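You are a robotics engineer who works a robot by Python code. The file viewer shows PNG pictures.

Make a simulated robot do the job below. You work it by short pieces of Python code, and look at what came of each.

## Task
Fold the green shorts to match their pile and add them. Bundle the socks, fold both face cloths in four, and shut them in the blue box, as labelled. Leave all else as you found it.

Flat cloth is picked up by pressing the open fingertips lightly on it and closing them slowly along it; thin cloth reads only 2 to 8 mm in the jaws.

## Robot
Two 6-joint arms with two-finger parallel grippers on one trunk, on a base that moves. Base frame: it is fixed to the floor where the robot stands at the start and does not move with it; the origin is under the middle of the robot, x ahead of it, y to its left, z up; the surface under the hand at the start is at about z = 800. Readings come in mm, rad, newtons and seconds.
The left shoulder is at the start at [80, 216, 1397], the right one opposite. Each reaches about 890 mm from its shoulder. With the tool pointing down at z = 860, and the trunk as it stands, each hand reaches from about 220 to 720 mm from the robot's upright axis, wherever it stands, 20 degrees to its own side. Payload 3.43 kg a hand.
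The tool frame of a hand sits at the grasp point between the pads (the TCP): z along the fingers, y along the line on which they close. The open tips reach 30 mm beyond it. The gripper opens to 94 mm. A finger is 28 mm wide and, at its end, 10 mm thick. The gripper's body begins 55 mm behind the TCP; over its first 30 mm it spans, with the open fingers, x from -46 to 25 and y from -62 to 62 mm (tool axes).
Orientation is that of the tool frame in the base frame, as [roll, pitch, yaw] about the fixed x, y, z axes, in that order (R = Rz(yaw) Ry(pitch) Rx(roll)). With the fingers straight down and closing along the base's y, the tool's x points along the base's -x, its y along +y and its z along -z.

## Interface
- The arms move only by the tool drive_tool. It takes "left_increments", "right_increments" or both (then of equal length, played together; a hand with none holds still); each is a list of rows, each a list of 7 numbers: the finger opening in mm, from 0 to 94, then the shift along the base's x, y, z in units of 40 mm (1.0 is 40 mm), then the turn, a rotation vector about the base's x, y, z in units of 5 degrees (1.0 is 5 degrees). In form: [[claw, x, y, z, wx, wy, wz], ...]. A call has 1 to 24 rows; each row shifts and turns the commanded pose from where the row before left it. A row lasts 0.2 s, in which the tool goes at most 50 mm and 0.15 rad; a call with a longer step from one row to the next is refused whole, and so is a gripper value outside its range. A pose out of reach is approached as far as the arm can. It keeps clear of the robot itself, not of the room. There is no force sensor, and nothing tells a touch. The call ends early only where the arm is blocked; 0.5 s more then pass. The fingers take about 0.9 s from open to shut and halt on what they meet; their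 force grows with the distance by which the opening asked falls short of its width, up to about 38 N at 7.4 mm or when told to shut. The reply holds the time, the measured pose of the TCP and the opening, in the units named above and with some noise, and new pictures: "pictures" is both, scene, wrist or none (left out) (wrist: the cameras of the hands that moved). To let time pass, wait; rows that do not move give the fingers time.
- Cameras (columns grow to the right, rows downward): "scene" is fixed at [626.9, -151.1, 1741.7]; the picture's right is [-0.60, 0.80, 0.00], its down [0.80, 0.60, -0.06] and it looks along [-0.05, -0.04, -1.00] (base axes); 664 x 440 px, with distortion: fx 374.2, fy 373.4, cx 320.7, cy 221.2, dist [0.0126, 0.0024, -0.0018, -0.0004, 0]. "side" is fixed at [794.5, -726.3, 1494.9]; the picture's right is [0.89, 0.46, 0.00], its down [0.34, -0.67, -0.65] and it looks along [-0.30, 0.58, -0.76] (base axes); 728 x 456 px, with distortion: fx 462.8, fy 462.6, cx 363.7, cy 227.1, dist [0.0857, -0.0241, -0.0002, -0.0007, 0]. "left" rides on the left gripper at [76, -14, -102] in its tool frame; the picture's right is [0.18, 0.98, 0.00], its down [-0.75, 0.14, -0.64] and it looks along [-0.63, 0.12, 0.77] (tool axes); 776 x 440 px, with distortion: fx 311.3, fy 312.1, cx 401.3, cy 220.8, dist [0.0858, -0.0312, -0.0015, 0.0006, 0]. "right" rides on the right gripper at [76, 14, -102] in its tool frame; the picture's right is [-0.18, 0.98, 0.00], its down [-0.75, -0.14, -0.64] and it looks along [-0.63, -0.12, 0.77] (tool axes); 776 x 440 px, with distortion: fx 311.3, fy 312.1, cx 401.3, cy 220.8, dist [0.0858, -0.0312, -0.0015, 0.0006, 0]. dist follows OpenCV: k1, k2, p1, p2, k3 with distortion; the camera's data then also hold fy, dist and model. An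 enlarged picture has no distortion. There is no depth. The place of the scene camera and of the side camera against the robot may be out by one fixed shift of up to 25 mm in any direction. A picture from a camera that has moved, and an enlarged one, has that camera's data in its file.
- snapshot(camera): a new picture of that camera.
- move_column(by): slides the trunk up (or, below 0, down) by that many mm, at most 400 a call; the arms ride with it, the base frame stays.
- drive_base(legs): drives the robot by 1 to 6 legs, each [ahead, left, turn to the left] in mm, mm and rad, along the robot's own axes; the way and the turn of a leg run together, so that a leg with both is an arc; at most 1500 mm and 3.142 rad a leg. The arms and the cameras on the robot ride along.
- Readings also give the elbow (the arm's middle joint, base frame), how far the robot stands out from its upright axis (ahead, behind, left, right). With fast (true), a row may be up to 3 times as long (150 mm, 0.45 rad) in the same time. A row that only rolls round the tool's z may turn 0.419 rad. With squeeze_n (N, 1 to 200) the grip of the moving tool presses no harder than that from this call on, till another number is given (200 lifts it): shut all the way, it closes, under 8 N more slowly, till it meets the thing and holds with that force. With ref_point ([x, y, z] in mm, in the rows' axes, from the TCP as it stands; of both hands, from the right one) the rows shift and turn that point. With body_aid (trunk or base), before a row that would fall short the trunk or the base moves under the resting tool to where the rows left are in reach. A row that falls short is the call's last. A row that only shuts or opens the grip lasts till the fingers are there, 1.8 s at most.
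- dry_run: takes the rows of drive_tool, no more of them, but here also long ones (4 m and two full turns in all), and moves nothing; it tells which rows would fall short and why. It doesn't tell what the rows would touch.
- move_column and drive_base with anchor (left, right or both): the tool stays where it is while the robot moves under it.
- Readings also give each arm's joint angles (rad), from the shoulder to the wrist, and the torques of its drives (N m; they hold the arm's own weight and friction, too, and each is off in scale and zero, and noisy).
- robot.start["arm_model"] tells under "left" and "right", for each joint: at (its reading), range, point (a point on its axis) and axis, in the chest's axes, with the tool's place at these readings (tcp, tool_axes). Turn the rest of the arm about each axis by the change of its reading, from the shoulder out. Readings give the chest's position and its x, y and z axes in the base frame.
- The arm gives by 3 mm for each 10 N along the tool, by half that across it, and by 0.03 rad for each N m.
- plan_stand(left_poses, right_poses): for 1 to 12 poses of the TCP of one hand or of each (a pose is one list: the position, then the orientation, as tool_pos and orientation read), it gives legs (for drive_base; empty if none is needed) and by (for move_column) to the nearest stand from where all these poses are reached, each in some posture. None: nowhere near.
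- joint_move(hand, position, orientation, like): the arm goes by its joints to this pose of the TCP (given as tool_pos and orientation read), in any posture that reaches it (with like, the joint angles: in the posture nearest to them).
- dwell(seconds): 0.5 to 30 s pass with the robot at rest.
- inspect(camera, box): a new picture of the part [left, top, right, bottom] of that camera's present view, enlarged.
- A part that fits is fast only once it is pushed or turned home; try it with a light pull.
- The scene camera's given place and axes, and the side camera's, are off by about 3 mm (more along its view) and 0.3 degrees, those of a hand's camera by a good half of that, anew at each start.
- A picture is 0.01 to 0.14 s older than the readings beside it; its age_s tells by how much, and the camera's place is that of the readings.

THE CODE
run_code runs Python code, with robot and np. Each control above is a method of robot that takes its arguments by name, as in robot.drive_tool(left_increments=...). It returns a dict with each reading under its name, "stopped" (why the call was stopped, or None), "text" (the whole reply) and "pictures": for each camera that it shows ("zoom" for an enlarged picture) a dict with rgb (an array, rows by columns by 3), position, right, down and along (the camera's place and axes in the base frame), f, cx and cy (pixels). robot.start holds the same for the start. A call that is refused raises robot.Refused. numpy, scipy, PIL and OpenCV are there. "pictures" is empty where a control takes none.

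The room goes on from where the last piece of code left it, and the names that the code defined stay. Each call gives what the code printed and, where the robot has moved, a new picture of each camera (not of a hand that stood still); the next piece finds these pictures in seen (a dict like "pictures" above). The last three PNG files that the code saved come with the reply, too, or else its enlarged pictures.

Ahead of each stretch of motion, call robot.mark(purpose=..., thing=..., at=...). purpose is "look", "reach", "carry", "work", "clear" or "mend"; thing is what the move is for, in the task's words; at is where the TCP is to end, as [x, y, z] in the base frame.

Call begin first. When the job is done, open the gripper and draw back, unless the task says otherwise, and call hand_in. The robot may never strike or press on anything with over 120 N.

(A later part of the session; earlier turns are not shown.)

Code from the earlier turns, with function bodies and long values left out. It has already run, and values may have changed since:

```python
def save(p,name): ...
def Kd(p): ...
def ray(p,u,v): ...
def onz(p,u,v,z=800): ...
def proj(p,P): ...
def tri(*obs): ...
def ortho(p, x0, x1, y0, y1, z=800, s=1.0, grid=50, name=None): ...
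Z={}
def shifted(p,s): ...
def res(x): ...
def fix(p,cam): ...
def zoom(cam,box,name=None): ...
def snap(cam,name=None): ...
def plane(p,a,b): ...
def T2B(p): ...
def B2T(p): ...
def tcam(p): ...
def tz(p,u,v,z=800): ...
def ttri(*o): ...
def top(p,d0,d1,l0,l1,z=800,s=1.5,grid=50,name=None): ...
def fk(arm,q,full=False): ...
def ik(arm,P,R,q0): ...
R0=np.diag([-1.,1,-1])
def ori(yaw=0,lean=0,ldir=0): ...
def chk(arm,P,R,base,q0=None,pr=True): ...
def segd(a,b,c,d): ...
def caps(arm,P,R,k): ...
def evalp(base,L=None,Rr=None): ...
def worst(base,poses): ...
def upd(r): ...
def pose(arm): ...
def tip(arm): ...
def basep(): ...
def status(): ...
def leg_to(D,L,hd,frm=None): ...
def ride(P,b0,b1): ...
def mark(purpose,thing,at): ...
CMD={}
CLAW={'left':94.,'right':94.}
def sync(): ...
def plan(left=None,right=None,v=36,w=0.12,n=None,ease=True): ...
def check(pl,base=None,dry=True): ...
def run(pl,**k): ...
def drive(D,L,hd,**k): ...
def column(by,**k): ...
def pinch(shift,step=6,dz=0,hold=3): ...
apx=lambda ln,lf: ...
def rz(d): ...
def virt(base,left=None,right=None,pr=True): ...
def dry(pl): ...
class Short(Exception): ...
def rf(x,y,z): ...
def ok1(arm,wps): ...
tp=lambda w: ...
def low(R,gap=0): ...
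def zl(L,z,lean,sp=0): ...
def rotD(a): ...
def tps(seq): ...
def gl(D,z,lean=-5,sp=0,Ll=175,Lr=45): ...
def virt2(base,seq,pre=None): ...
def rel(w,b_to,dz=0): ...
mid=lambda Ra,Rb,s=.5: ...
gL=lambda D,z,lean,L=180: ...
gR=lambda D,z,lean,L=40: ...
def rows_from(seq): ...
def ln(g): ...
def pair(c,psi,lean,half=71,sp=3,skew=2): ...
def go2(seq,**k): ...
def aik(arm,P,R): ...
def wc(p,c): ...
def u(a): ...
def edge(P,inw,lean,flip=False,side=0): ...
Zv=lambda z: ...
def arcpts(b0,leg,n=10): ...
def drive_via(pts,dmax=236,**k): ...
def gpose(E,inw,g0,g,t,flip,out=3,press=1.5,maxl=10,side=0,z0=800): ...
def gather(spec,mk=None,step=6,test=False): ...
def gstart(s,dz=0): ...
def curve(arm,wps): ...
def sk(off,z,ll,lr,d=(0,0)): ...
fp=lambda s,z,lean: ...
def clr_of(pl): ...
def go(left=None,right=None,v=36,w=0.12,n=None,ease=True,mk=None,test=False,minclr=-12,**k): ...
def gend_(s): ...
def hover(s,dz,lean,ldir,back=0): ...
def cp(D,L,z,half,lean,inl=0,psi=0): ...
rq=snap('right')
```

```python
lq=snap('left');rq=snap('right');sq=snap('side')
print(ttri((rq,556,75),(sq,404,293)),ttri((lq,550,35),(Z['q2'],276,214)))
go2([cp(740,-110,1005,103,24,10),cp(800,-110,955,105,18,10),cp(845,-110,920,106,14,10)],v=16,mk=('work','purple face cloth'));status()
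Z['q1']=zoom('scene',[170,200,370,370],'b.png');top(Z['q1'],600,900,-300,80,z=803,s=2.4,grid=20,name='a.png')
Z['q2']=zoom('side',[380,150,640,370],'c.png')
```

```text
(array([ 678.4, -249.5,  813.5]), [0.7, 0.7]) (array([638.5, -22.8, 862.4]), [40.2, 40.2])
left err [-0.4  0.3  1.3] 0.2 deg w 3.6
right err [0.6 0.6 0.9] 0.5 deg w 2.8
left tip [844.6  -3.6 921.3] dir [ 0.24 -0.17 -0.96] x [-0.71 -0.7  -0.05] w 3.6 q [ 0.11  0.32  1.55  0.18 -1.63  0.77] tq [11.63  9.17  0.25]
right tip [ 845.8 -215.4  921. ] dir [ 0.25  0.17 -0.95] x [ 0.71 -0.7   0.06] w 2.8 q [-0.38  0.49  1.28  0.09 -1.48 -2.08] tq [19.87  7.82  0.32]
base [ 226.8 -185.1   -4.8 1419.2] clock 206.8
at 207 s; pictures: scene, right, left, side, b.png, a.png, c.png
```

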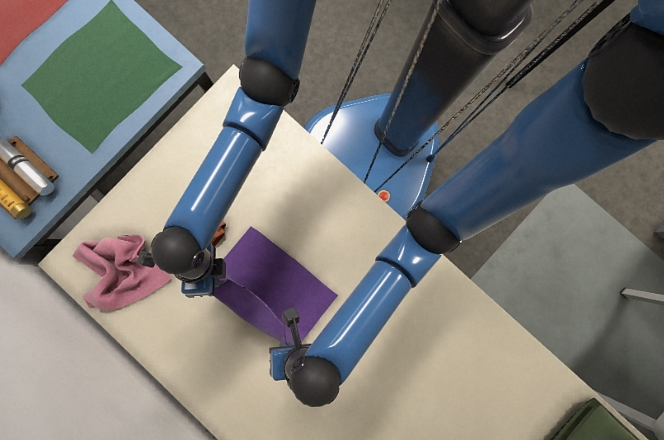

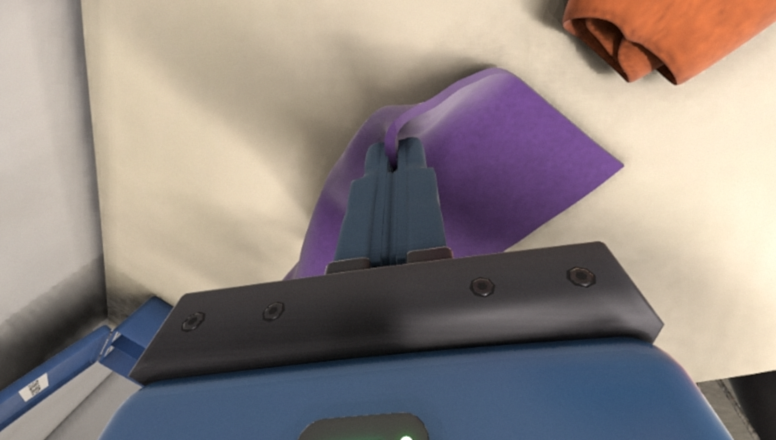

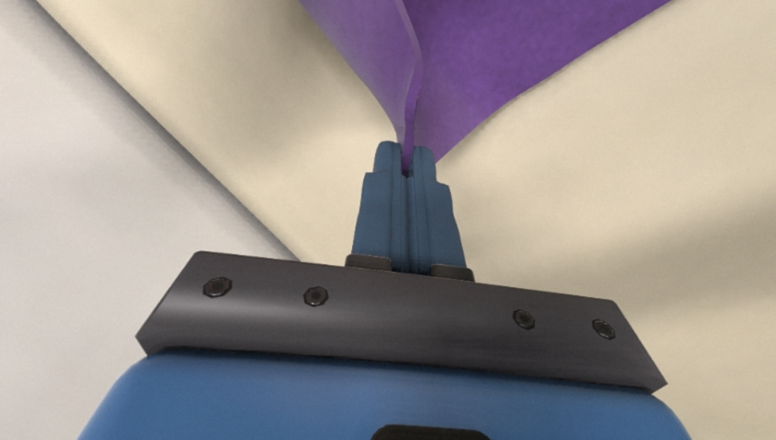

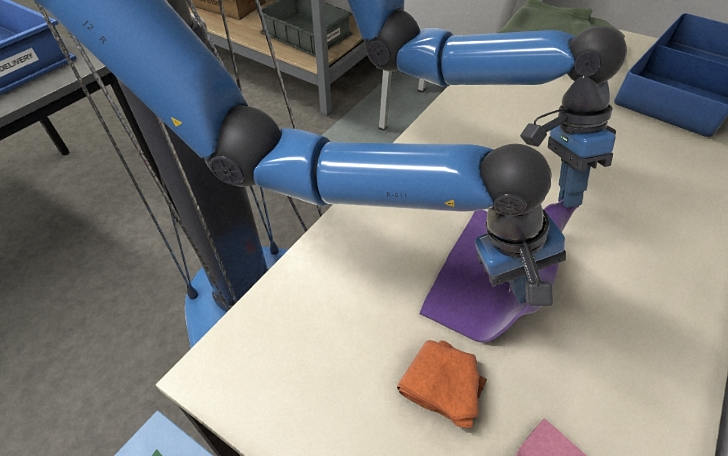

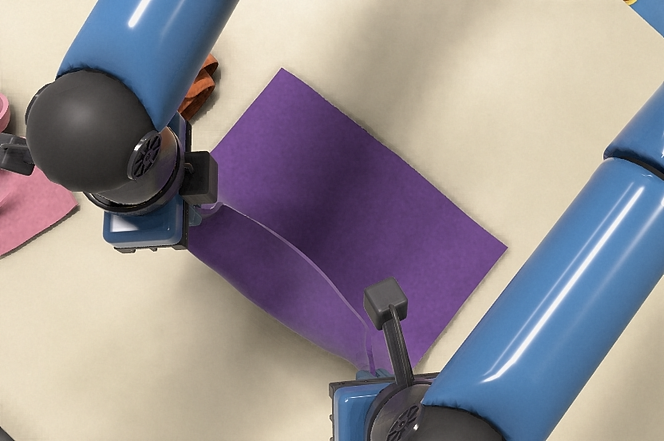

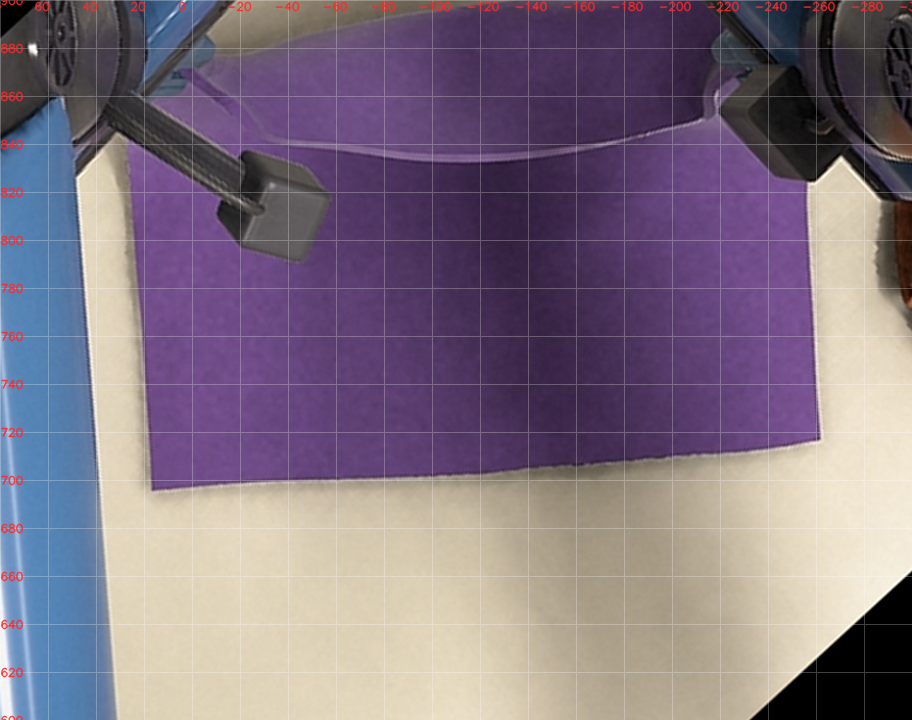

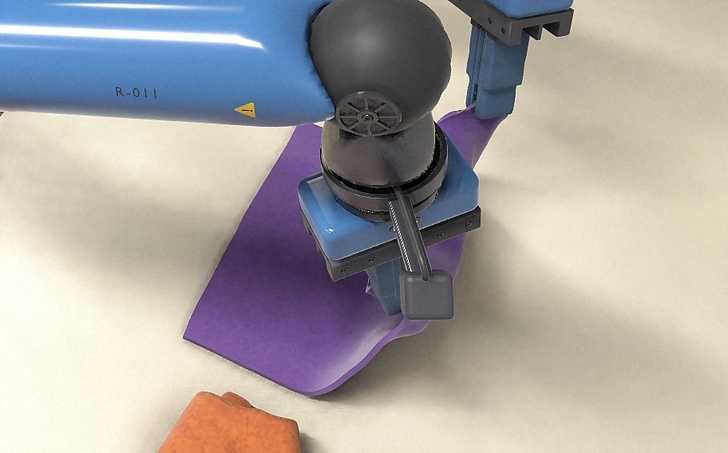

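```python
rq=snap('right');print('right corner by hand cam',tz(rq,623,166,803))
go2([cp(800,-115,905,110,16,12,2),cp(756,-119,862,113,20,16,4),cp(729,-120,815,114,22,19,4.3)],v=14,mk=('work','purple face cloth'));status()
Z['q1']=zoom('scene',[170,170,400,370],'b.png');top(Z['q1'],640,900,-300,80,z=806,s=2.4,grid=20,name='a.png')
Z['q2']=zoom('side',[380,150,640,370],'c.png')
```

```text
right corner by hand cam [ 713.4 -258.   803. ]
left err [-1.3  0.3  2.1] 0.4 deg w 3.2
right err [-0.5  0.9  1.2] 0.6 deg w 2.8
left tip [719.3  -5.8 817.1] dir [ 0.38 -0.29 -0.88] x [-0.69 -0.73 -0.06] w 3.2 q [ 0.22 -0.13  1.72  0.37 -1.24  0.61] tq [4.74 8.8  0.34]
right tip [ 737.2 -232.9  816.2] dir [ 0.34  0.35 -0.88] x [ 0.78 -0.62  0.05] w 2.8 q [-0.33  0.08  1.49  0.29 -1.14 -2.31] tq [12.26  7.6   0.36]
base [ 226.3 -185.1   -4.8 1419.2] clock 210.3
at 210 s; pictures: scene, right, left, side, b.png, a.png, c.png
```

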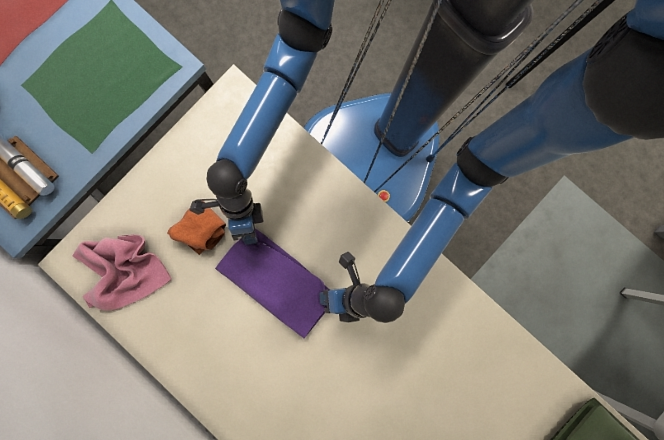

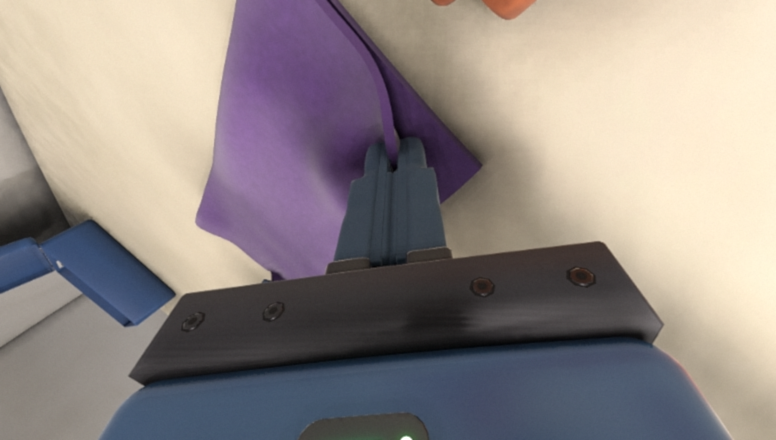

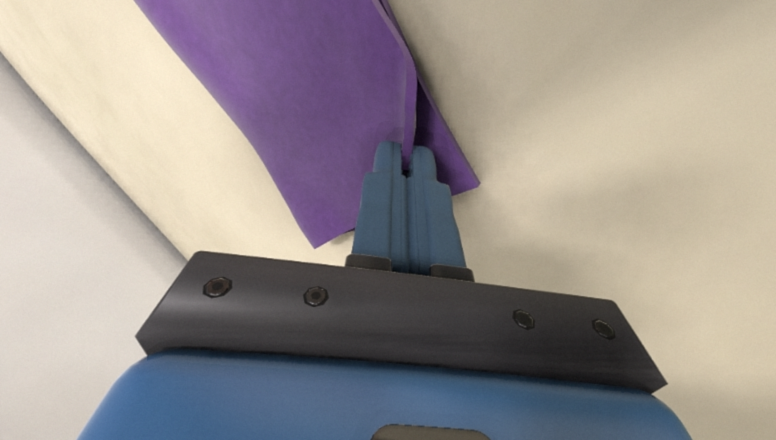

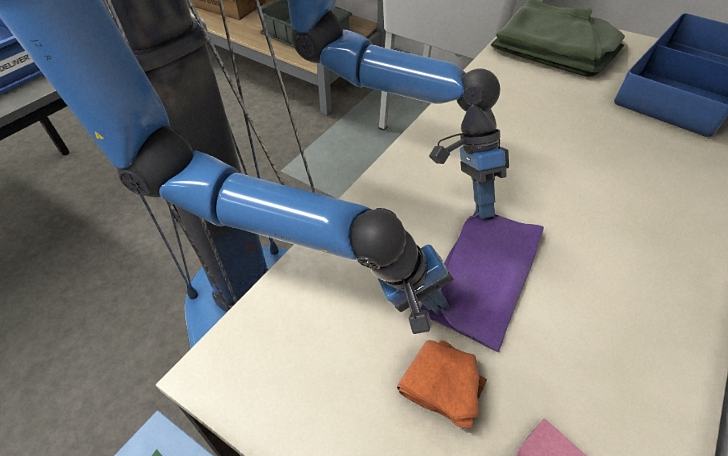

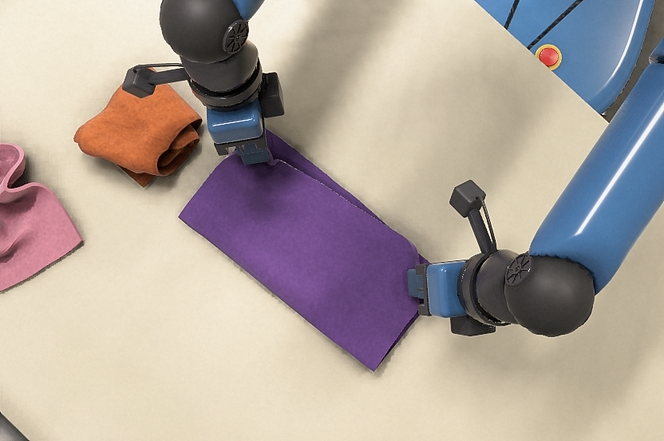

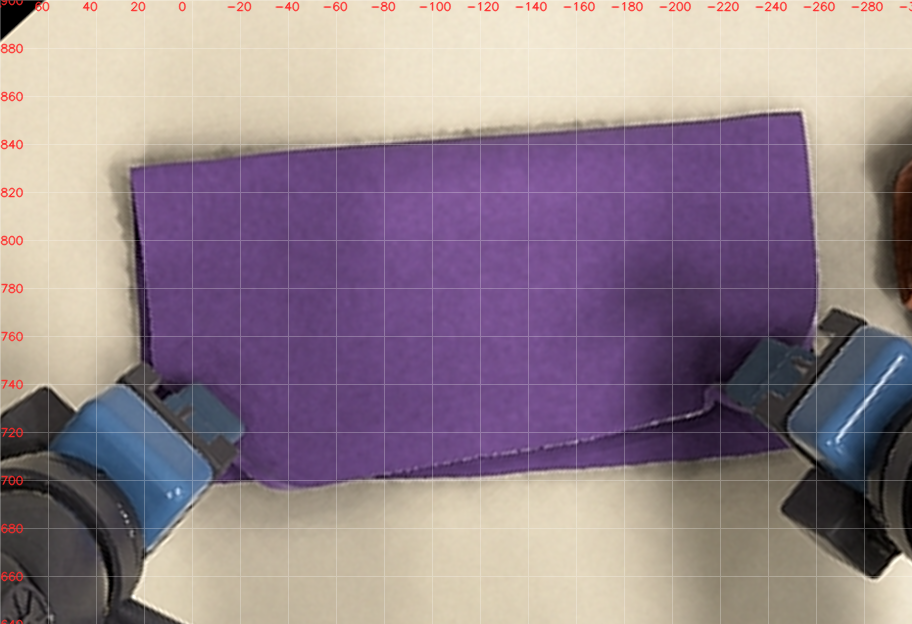

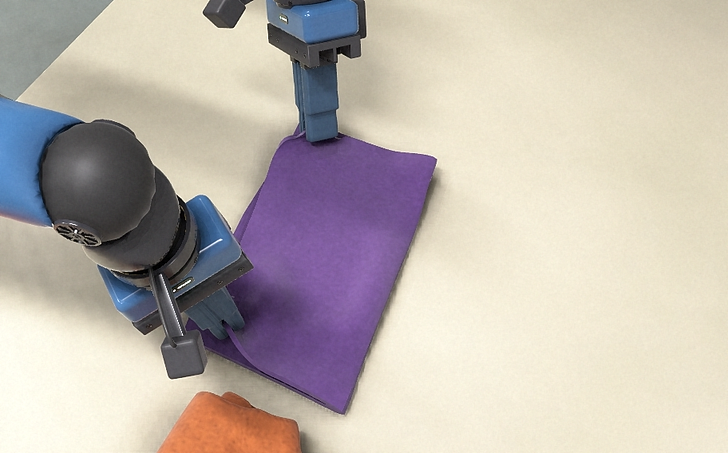

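```python
def release(arm,inw,d0=(0,0,0),g=22,out=50,up=14):
    P,R=CMD[arm];T=P+30*R[:,2]+np.array(d0,float)
    y=R[:,1]*np.sign(R[:,1]@u(inw))
    return [(T,R,CLAW[arm]),(T+y*(g-3)/2*.6+Zv(2),R,g),(T-out*u(inw)+Zv(up),R,g),(T-(out+10)*u(inw)+Zv(up+40),R,g+14)]
go(left=release('left',-41,(3,3,-3)),right=release('right',49,(-11,0,-2)),v=12,mk=('clear','purple face cloth'));status()
Z['q1']=zoom('scene',[170,170,400,370],'b.png');top(Z['q1'],640,900,-300,80,z=806,s=2.4,grid=20,name='a.png')
Z['q2']=zoom('side',[380,150,640,370],'c.png')
```

```text
left err [-1.7  0.8  1.8] 0.4 deg w 36.4
right err [-0.3  1.   0.7] 0.4 deg w 35.6
left tip [676.6  37.  867.8] dir [ 0.38 -0.29 -0.88] x [-0.69 -0.73 -0.06] w 36.4 q [ 0.39 -0.22  1.96  0.41 -1.44  0.5 ] tq [3.26 8.93 0.33]
right tip [ 687.  -278.   867.8] dir [ 0.33  0.35 -0.87] x [ 0.79 -0.61  0.06] w 35.6 q [-0.23 -0.09  1.83  0.31 -1.34 -2.36] tq [9.78 7.39 0.45]
base [ 226.5 -185.    -4.8 1419.2] clock 213.2
at 213 s; pictures: scene, right, left, side, b.png, a.png, c.png
```

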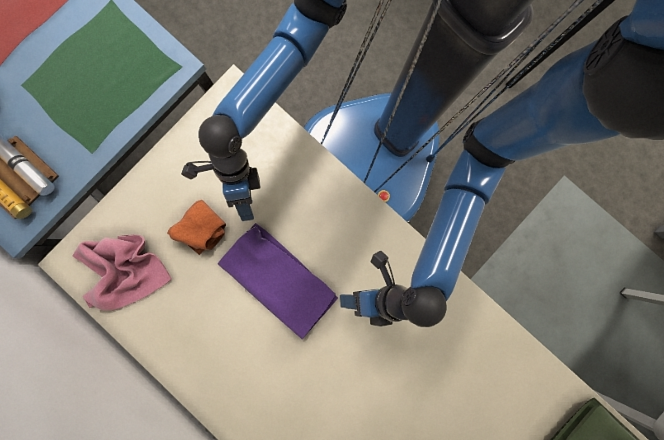

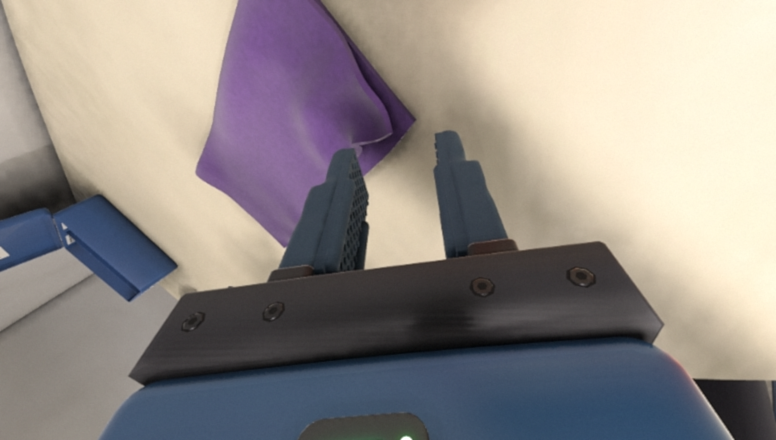

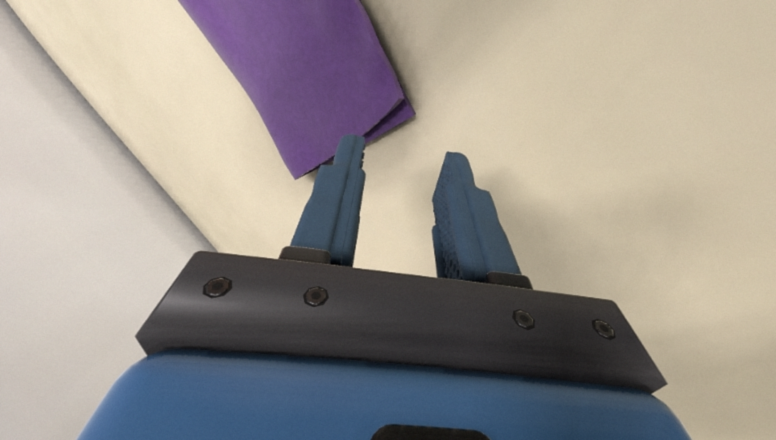

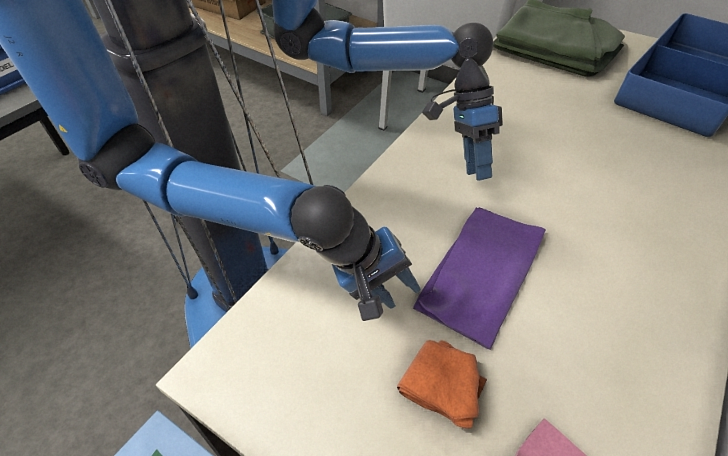

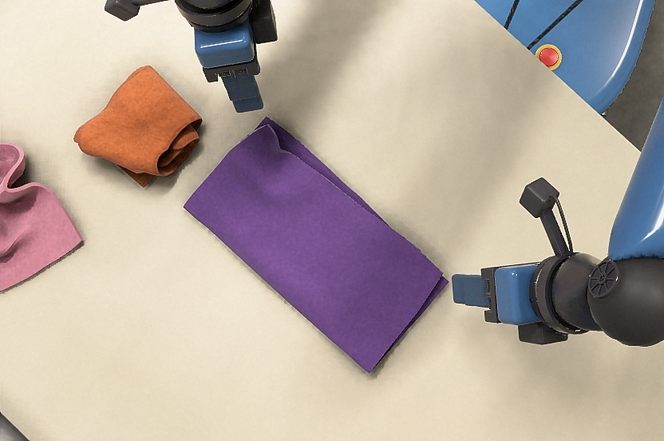

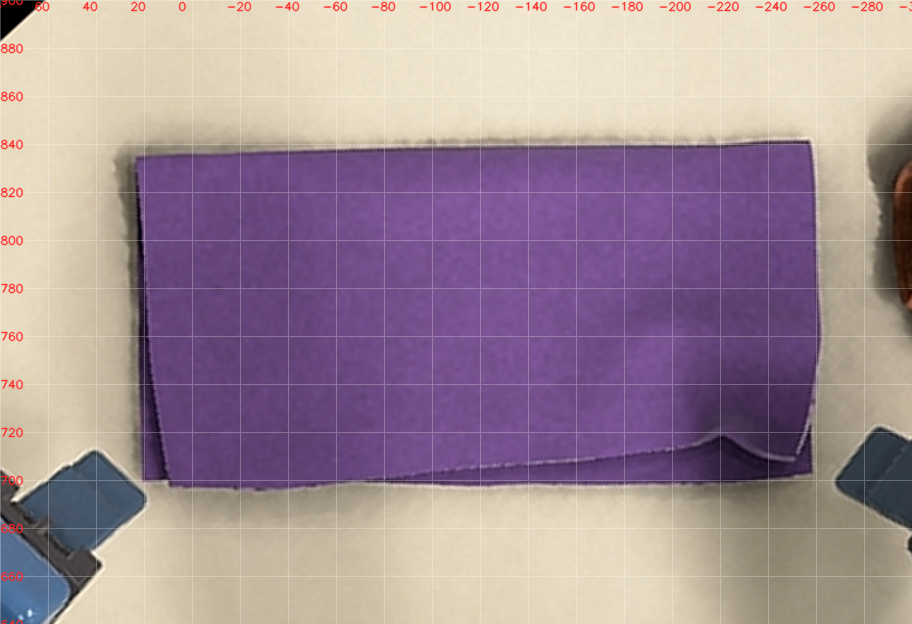

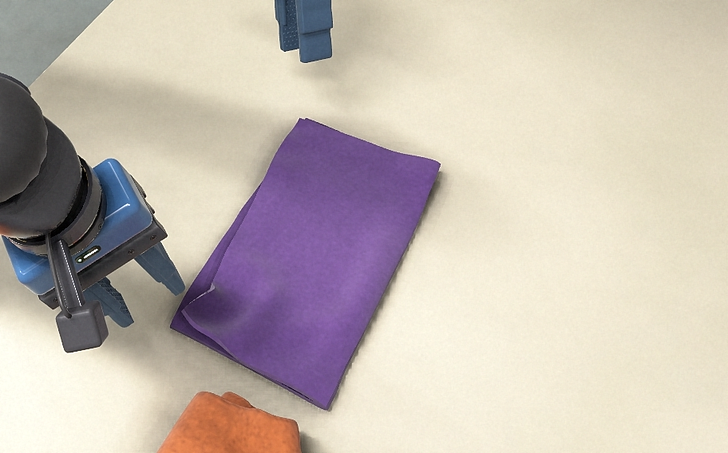

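```python
status()
import inspect as _i
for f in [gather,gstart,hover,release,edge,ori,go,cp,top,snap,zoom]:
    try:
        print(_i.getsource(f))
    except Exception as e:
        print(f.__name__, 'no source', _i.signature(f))
s=snap('scene','scene_now')
s2=snap('side','side_now')
```

```text
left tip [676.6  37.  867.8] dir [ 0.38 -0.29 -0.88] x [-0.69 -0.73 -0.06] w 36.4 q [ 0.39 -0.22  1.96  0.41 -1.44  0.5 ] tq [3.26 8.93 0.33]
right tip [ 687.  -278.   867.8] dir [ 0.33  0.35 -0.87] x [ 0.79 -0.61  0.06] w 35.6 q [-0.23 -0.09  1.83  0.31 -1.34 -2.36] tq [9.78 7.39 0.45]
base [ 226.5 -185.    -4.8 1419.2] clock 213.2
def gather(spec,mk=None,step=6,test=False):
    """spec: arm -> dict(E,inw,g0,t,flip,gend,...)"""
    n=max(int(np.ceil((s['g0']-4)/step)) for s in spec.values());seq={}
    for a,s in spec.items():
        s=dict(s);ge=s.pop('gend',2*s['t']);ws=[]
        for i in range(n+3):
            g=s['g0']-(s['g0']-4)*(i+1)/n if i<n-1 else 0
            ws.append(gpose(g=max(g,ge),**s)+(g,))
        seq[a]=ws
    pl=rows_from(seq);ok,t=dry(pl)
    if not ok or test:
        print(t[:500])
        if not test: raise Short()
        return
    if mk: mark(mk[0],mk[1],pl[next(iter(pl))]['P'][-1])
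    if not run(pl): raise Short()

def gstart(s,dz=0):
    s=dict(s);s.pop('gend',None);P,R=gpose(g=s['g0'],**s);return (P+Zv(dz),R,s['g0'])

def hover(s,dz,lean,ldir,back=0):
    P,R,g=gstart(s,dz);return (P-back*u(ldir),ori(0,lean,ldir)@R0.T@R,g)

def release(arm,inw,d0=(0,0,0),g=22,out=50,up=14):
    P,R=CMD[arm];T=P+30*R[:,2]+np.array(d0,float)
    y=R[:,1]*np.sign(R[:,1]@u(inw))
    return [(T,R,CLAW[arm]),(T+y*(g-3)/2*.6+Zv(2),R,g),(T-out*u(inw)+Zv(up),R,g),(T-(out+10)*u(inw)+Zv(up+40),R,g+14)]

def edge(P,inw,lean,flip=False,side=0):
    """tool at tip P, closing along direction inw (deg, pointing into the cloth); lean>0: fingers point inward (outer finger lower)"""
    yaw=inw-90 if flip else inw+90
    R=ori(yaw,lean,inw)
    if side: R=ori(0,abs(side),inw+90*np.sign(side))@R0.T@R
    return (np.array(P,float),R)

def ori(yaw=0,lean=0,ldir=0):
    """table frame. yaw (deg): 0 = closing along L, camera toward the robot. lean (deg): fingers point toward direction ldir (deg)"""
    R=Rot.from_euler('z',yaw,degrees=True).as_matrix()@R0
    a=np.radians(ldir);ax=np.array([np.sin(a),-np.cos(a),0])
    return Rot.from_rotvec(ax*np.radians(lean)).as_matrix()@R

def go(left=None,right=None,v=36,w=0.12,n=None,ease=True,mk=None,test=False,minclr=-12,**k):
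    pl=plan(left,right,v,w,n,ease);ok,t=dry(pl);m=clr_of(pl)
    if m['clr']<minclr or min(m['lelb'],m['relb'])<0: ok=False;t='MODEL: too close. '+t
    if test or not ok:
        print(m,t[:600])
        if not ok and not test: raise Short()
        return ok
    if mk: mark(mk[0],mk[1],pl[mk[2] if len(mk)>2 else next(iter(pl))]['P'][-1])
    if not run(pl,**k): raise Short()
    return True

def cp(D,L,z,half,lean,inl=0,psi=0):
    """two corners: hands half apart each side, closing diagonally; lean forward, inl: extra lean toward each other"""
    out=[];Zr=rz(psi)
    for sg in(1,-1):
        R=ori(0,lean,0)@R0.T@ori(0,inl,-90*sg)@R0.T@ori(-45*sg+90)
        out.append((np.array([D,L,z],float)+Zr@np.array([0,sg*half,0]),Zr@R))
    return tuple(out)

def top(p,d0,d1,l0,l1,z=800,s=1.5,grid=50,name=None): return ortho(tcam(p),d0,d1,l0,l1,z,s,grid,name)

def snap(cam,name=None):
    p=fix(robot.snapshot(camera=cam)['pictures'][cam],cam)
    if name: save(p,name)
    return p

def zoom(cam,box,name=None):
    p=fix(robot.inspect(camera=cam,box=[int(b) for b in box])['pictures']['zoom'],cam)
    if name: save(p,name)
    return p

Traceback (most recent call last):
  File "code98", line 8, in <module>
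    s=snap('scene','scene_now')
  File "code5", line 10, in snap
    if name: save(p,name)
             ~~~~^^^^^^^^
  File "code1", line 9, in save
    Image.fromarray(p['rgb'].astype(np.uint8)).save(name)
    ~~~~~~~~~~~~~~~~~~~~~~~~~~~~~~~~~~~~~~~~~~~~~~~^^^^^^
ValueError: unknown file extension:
at 213 s; pictures: none, as the robot has not moved
```

```python
s=snap('scene','scene_now.png')
s2=snap('side','side_now.png')
top(s,420,1160,-600,940,800,0.9,50,'top_now.png')
```

```text
at 213 s; pictures: scene_now.png, side_now.png, top_now.png
```

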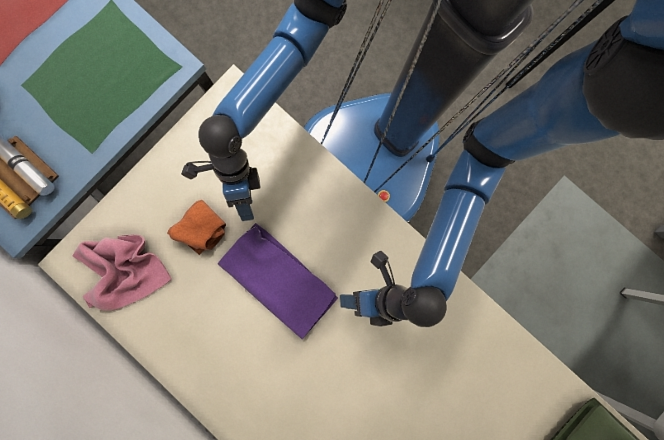

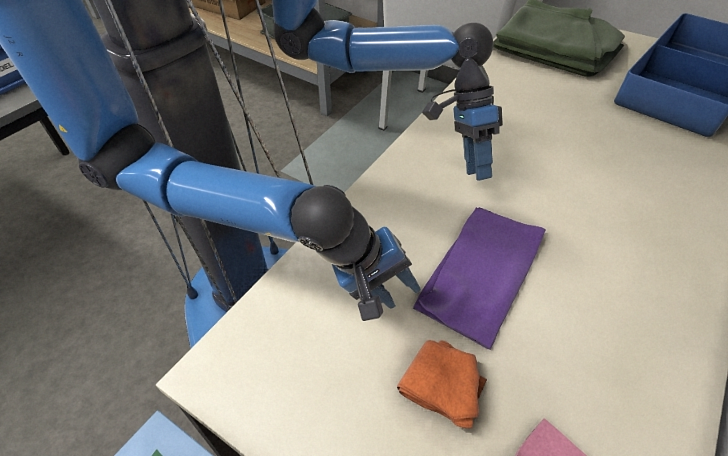

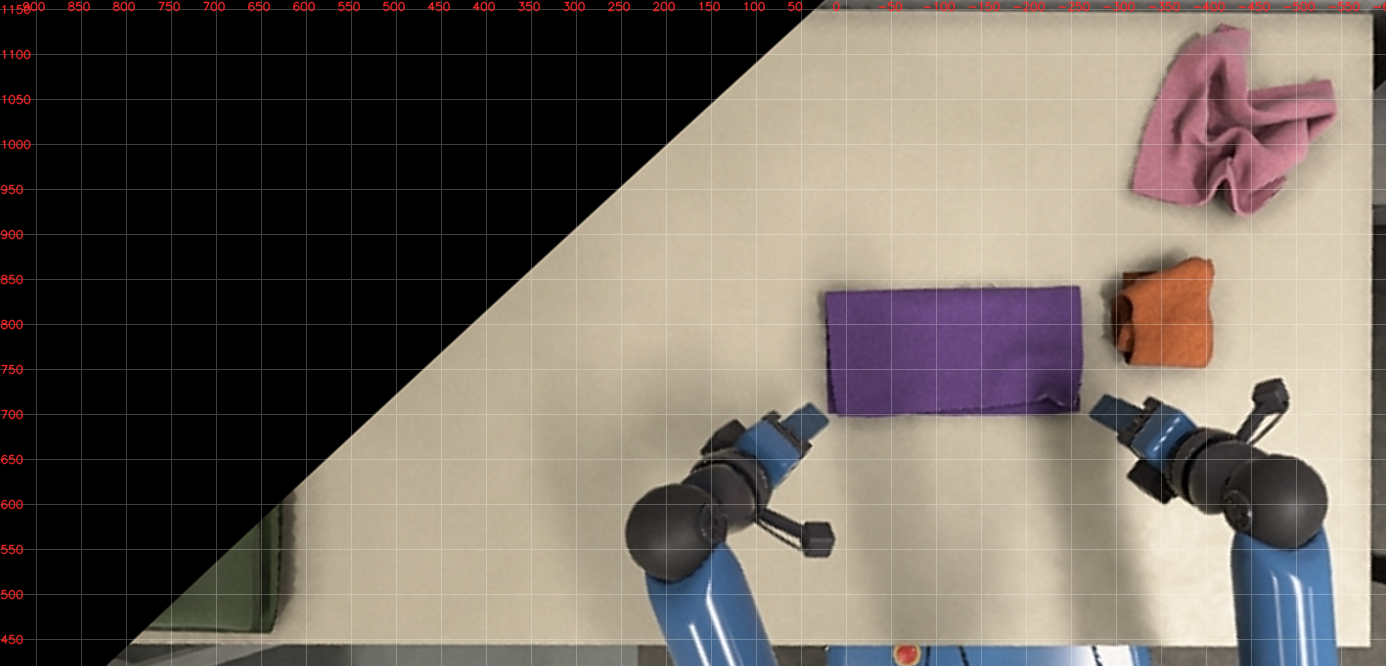

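```python
Z['pu_s']=zoom('scene',[205,210,350,350],'a.png')
Z['pu_d']=zoom('side',[395,195,565,360],'b.png')
top(Z['pu_s'],660,880,-300,60,806,3,20,'c.png');
```

```text
at 213 s; pictures: a.png, b.png, c.png
```

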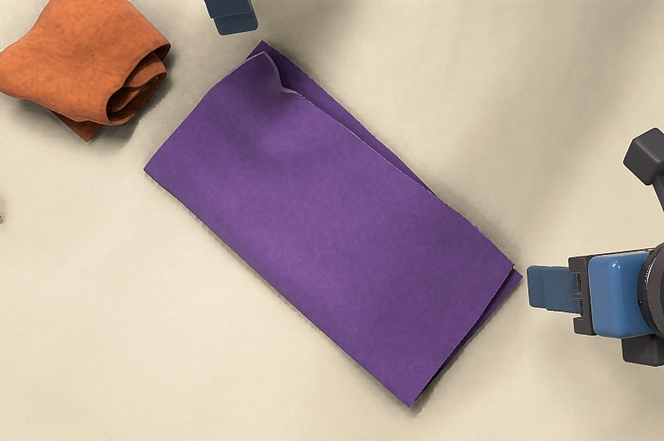

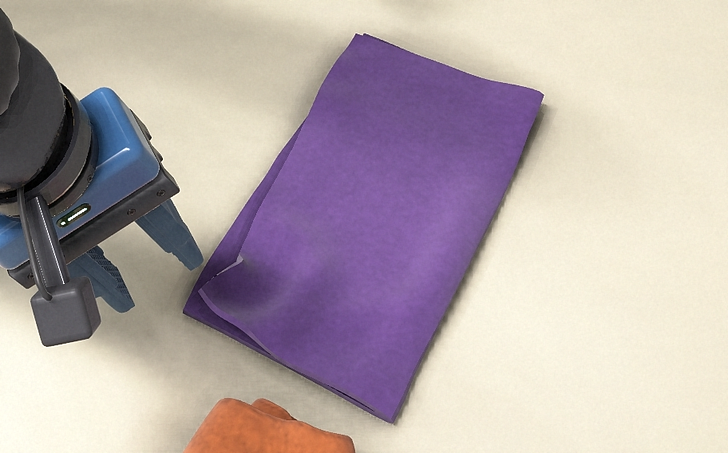

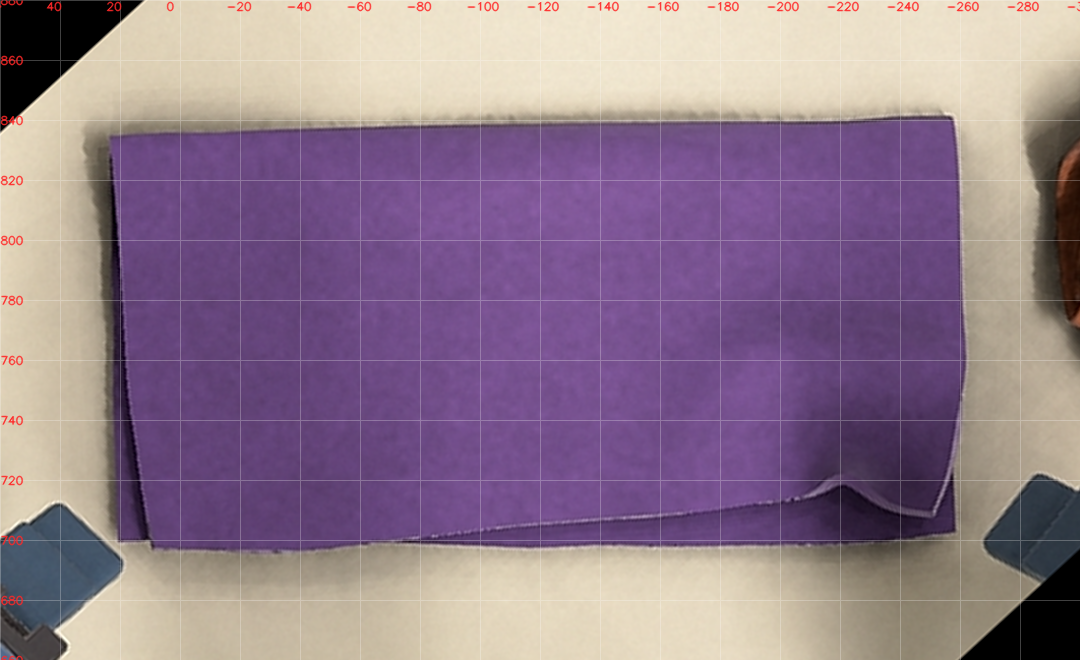

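```python
Z['pk_s']=zoom('scene',[62,220,182,320],'a.png')
top(Z['pk_s'],890,1150,-570,-290,803,3.2,20,'c.png');
Z['pk_d']=zoom('side',[480,390,620,456],'b.png')
print(robot.start['arm_model']['right'].keys() if isinstance(robot.start['arm_model']['right'],dict) else '')
am=robot.start['arm_model']['right']
for j in am.get('joints',[]): print(j['range'])
```

```text
dict_keys(['at', 'range', 'point', 'axis', 'slides', 'tcp', 'tool_axes'])
at 213 s; pictures: a.png, c.png, b.png
```

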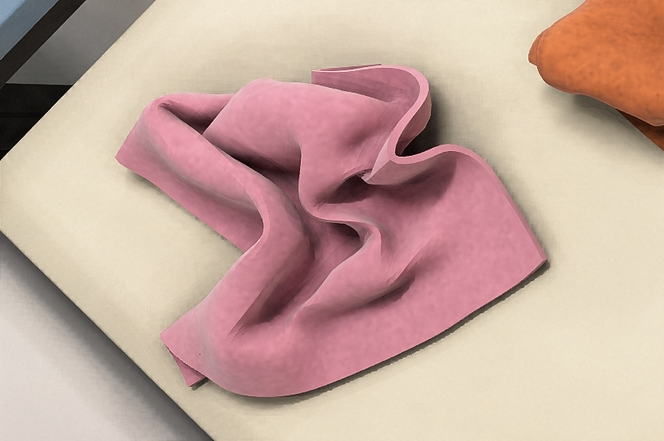

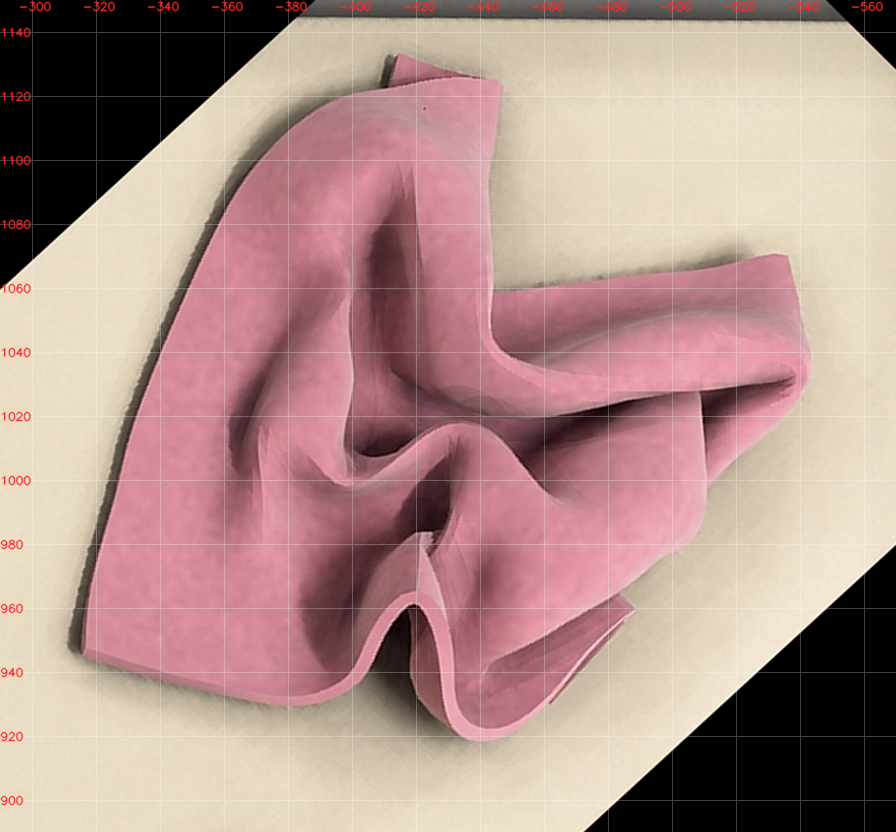

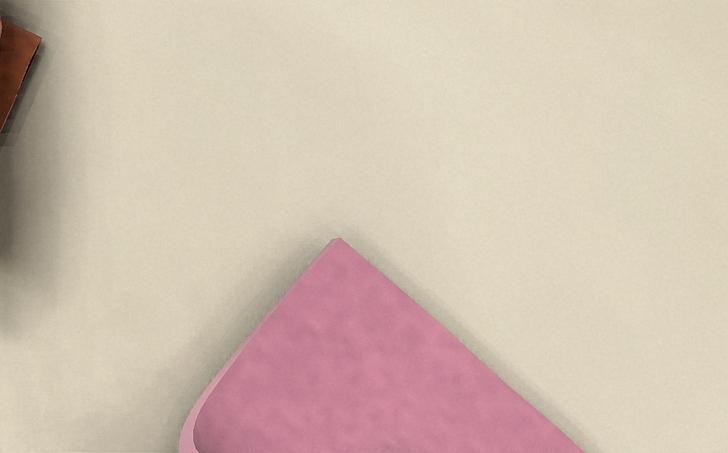

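```python
status()
am=robot.start['arm_model']['right']
print(am['range'],am['slides'])
```

```text
left tip [676.6  37.  867.8] dir [ 0.38 -0.29 -0.88] x [-0.69 -0.73 -0.06] w 36.4 q [ 0.39 -0.22  1.96  0.41 -1.44  0.5 ] tq [3.26 8.93 0.33]
right tip [ 687.  -278.   867.8] dir [ 0.33  0.35 -0.87] x [ 0.79 -0.61  0.06] w 35.6 q [-0.23 -0.09  1.83  0.31 -1.34 -2.36] tq [9.78 7.39 0.45]
base [ 226.5 -185.    -4.8 1419.2] clock 213.2
[[-1.8675, 1.8675], [-1.15192, 2.16421], [0.0, 0.0], [0.03491, 2.56563], [-2.86234, 2.86234], [-2.00713, 2.00713], [-3.00197, 3.00197]] [False, False, False, False, False, False, False]
at 213 s; pictures: none, as the robot has not moved
```

```python
sp=dict(E=(766,-257),inw=90,g0=42,t=7,flip=True,out=6,gend=12,maxl=12,press=1.5)
hl=gstart(sp,32)
Lw=[(np.array([725,-60,885.]),mid(CMD['left'][1],hl[1],.45),42),(np.array([760,-215,865.]),mid(CMD['left'][1],hl[1],.9),42),hl]
Rh=ori(130,28,0)
Rw=[(np.array([740,-390,905.]),mid(CMD['right'][1],Rh,.4),36),(np.array([840,-500,915.]),mid(CMD['right'][1],Rh,.85),36),(np.array([885,-520,910.]),Rh,36)]
print(go(left=Lw,right=Rw,test=True))
for w in [(np.array([766,-221,803.]),ori(0,12,90)),(np.array([766,-120,905.]),ori(0,0,90)),(np.array([764,-10,818.]),ori(0,35,-90))]:
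    print(worst(basep(),tps([(w,Rw[-1])])))
```

```text
{'lreach': 45, 'lq6': 57, 'laz': 80, 'lelb': 180, 'rreach': 100, 'rq6': 107, 'raz': 136, 'relb': 191, 'clr': 112} every row is in reach
True
(np.float64(28.07238351011881), {'lreach': 28, 'lq6': 104, 'laz': 81, 'lelb': 254, 'rreach': 100, 'rq6': 149, 'raz': 210, 'relb': 222, 'clr': 118})
(np.float64(30.546378899671822), {'lreach': 142, 'lq6': 30, 'laz': 135, 'lelb': 206, 'rreach': 100, 'rq6': 149, 'raz': 210, 'relb': 222, 'clr': 258})
(np.float64(75.05538386233593), {'lreach': 75, 'lq6': 79, 'laz': 243, 'lelb': 203, 'rreach': 100, 'rq6': 149, 'raz': 210, 'relb': 222, 'clr': 295})
at 213 s; pictures: scene, side
```

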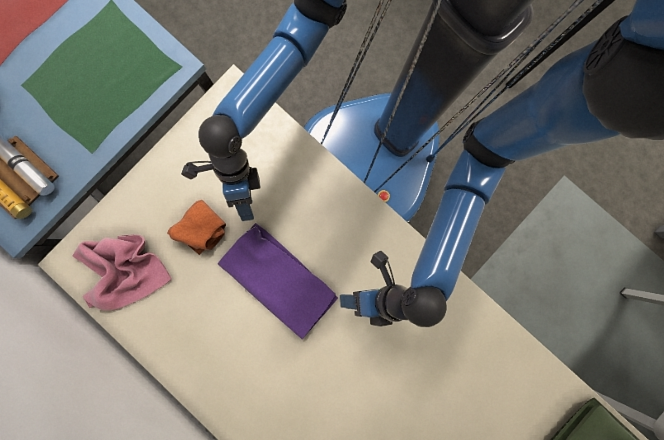

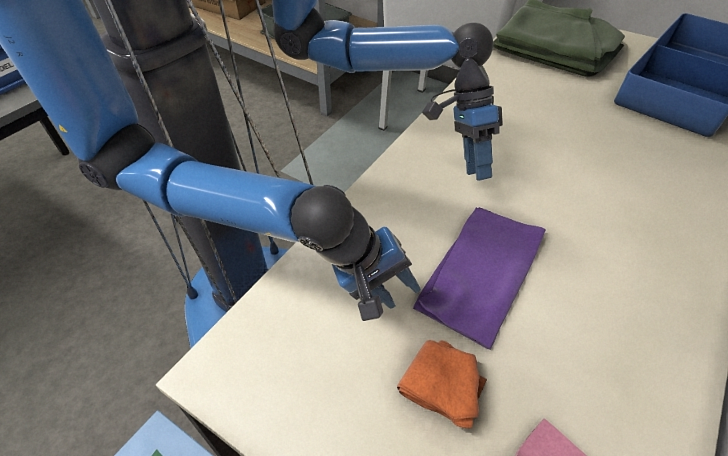

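```python
go(left=Lw,right=Rw,mk=('reach','purple face cloth, right end of the strip','left'))
status()
pl_=snap('left');top(pl_,680,860,-320,-150,806,4,10,'a.png');
```

```text
left err [-1.4  0.9  2.6] 0.4 deg w 42.4
right err [-0.6  0.7  1. ] 0.3 deg w 35.6
left tip [ 764.7 -241.3  836.6] dir [ 0.    0.13 -0.99] x [-1. -0. -0.] w 42.4 q [-0.51  0.53  0.99 -0.11 -1.58  0.6 ] tq [13.97  8.66 -0.28]
right tip [ 884.5 -519.3  911. ] dir [ 0.47 -0.   -0.88] x [ 0.56 -0.77  0.3 ] w 35.6 q [ 0.14  0.41  1.33  0.11 -1.26 -2.5 ] tq [18.52  8.26  0.68]
base [ 226.6 -185.1   -4.8 1419.2] clock 216.3
at 216 s; pictures: scene, right, left, side, a.png
```

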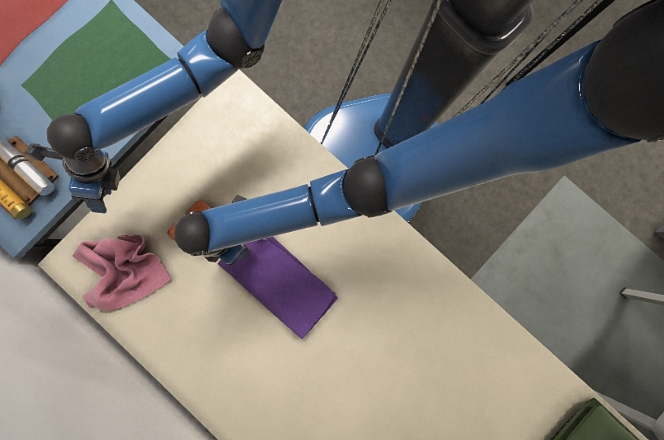

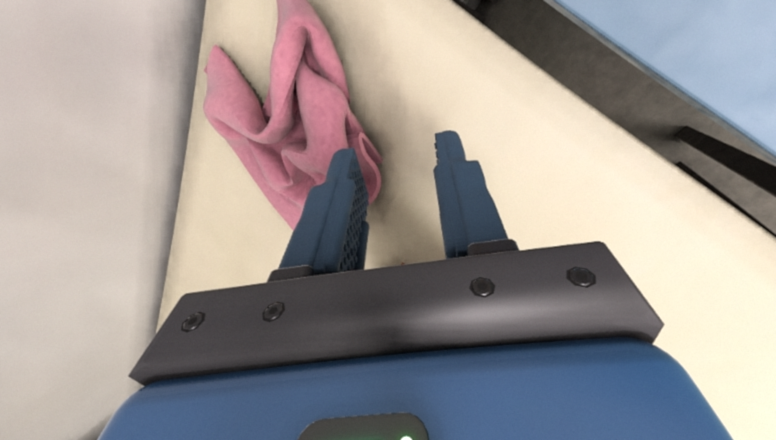

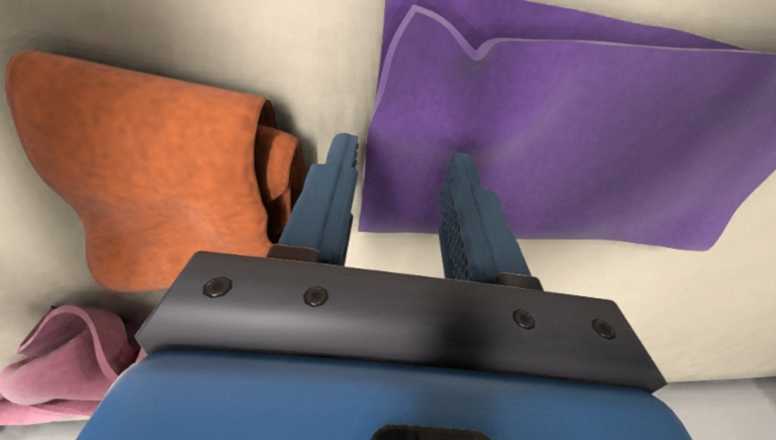

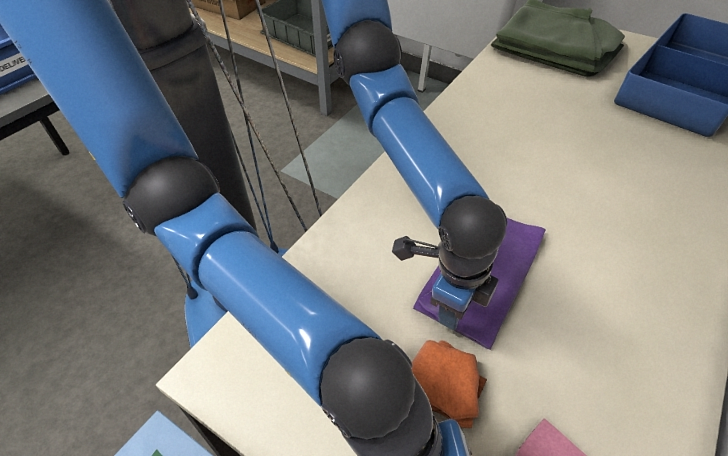

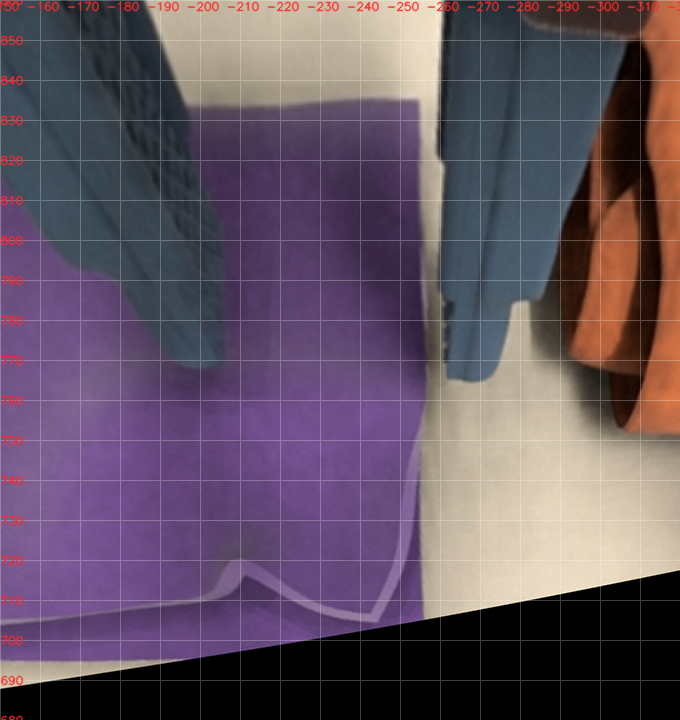

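```python
Z['pk_l1']=zoom('left',[0,290,160,440],'a.png')
Z['pk_r1']=zoom('right',[200,40,440,250],'b.png')
sp['E']=(767,-256.5)
go(left=[gstart(sp)],v=16,mk=('reach','purple face cloth, right end of the strip'))
gather({'left':sp},mk=('work','pinch the purple face cloth'))
status()
zoom('left',[280,60,520,260],'c.png');
```

```text
left err [-1.4  0.7  2.3] 0.2 deg w 42.4
left err [-1.6 -0.3  3.7] 0.6 deg w 12.8
left tip [ 765.7 -226.8  805.7] dir [ 0.01  0.21 -0.98] x [-1.    0.01 -0.01] w 12.8 q [-0.51  0.57  0.8  -0.18 -1.48  0.62] tq [13.26  6.87 -0.21]
right tip [ 884.  -519.3  911.3] dir [ 0.47 -0.   -0.88] x [ 0.56 -0.77  0.3 ] w 35.6 q [ 0.14  0.41  1.33  0.11 -1.26 -2.5 ] tq [18.72  7.76  0.59]
base [ 226.  -185.4   -4.8 1419.2] clock 219.9
at 220 s; pictures: scene, left, side, a.png, b.png, c.png
```

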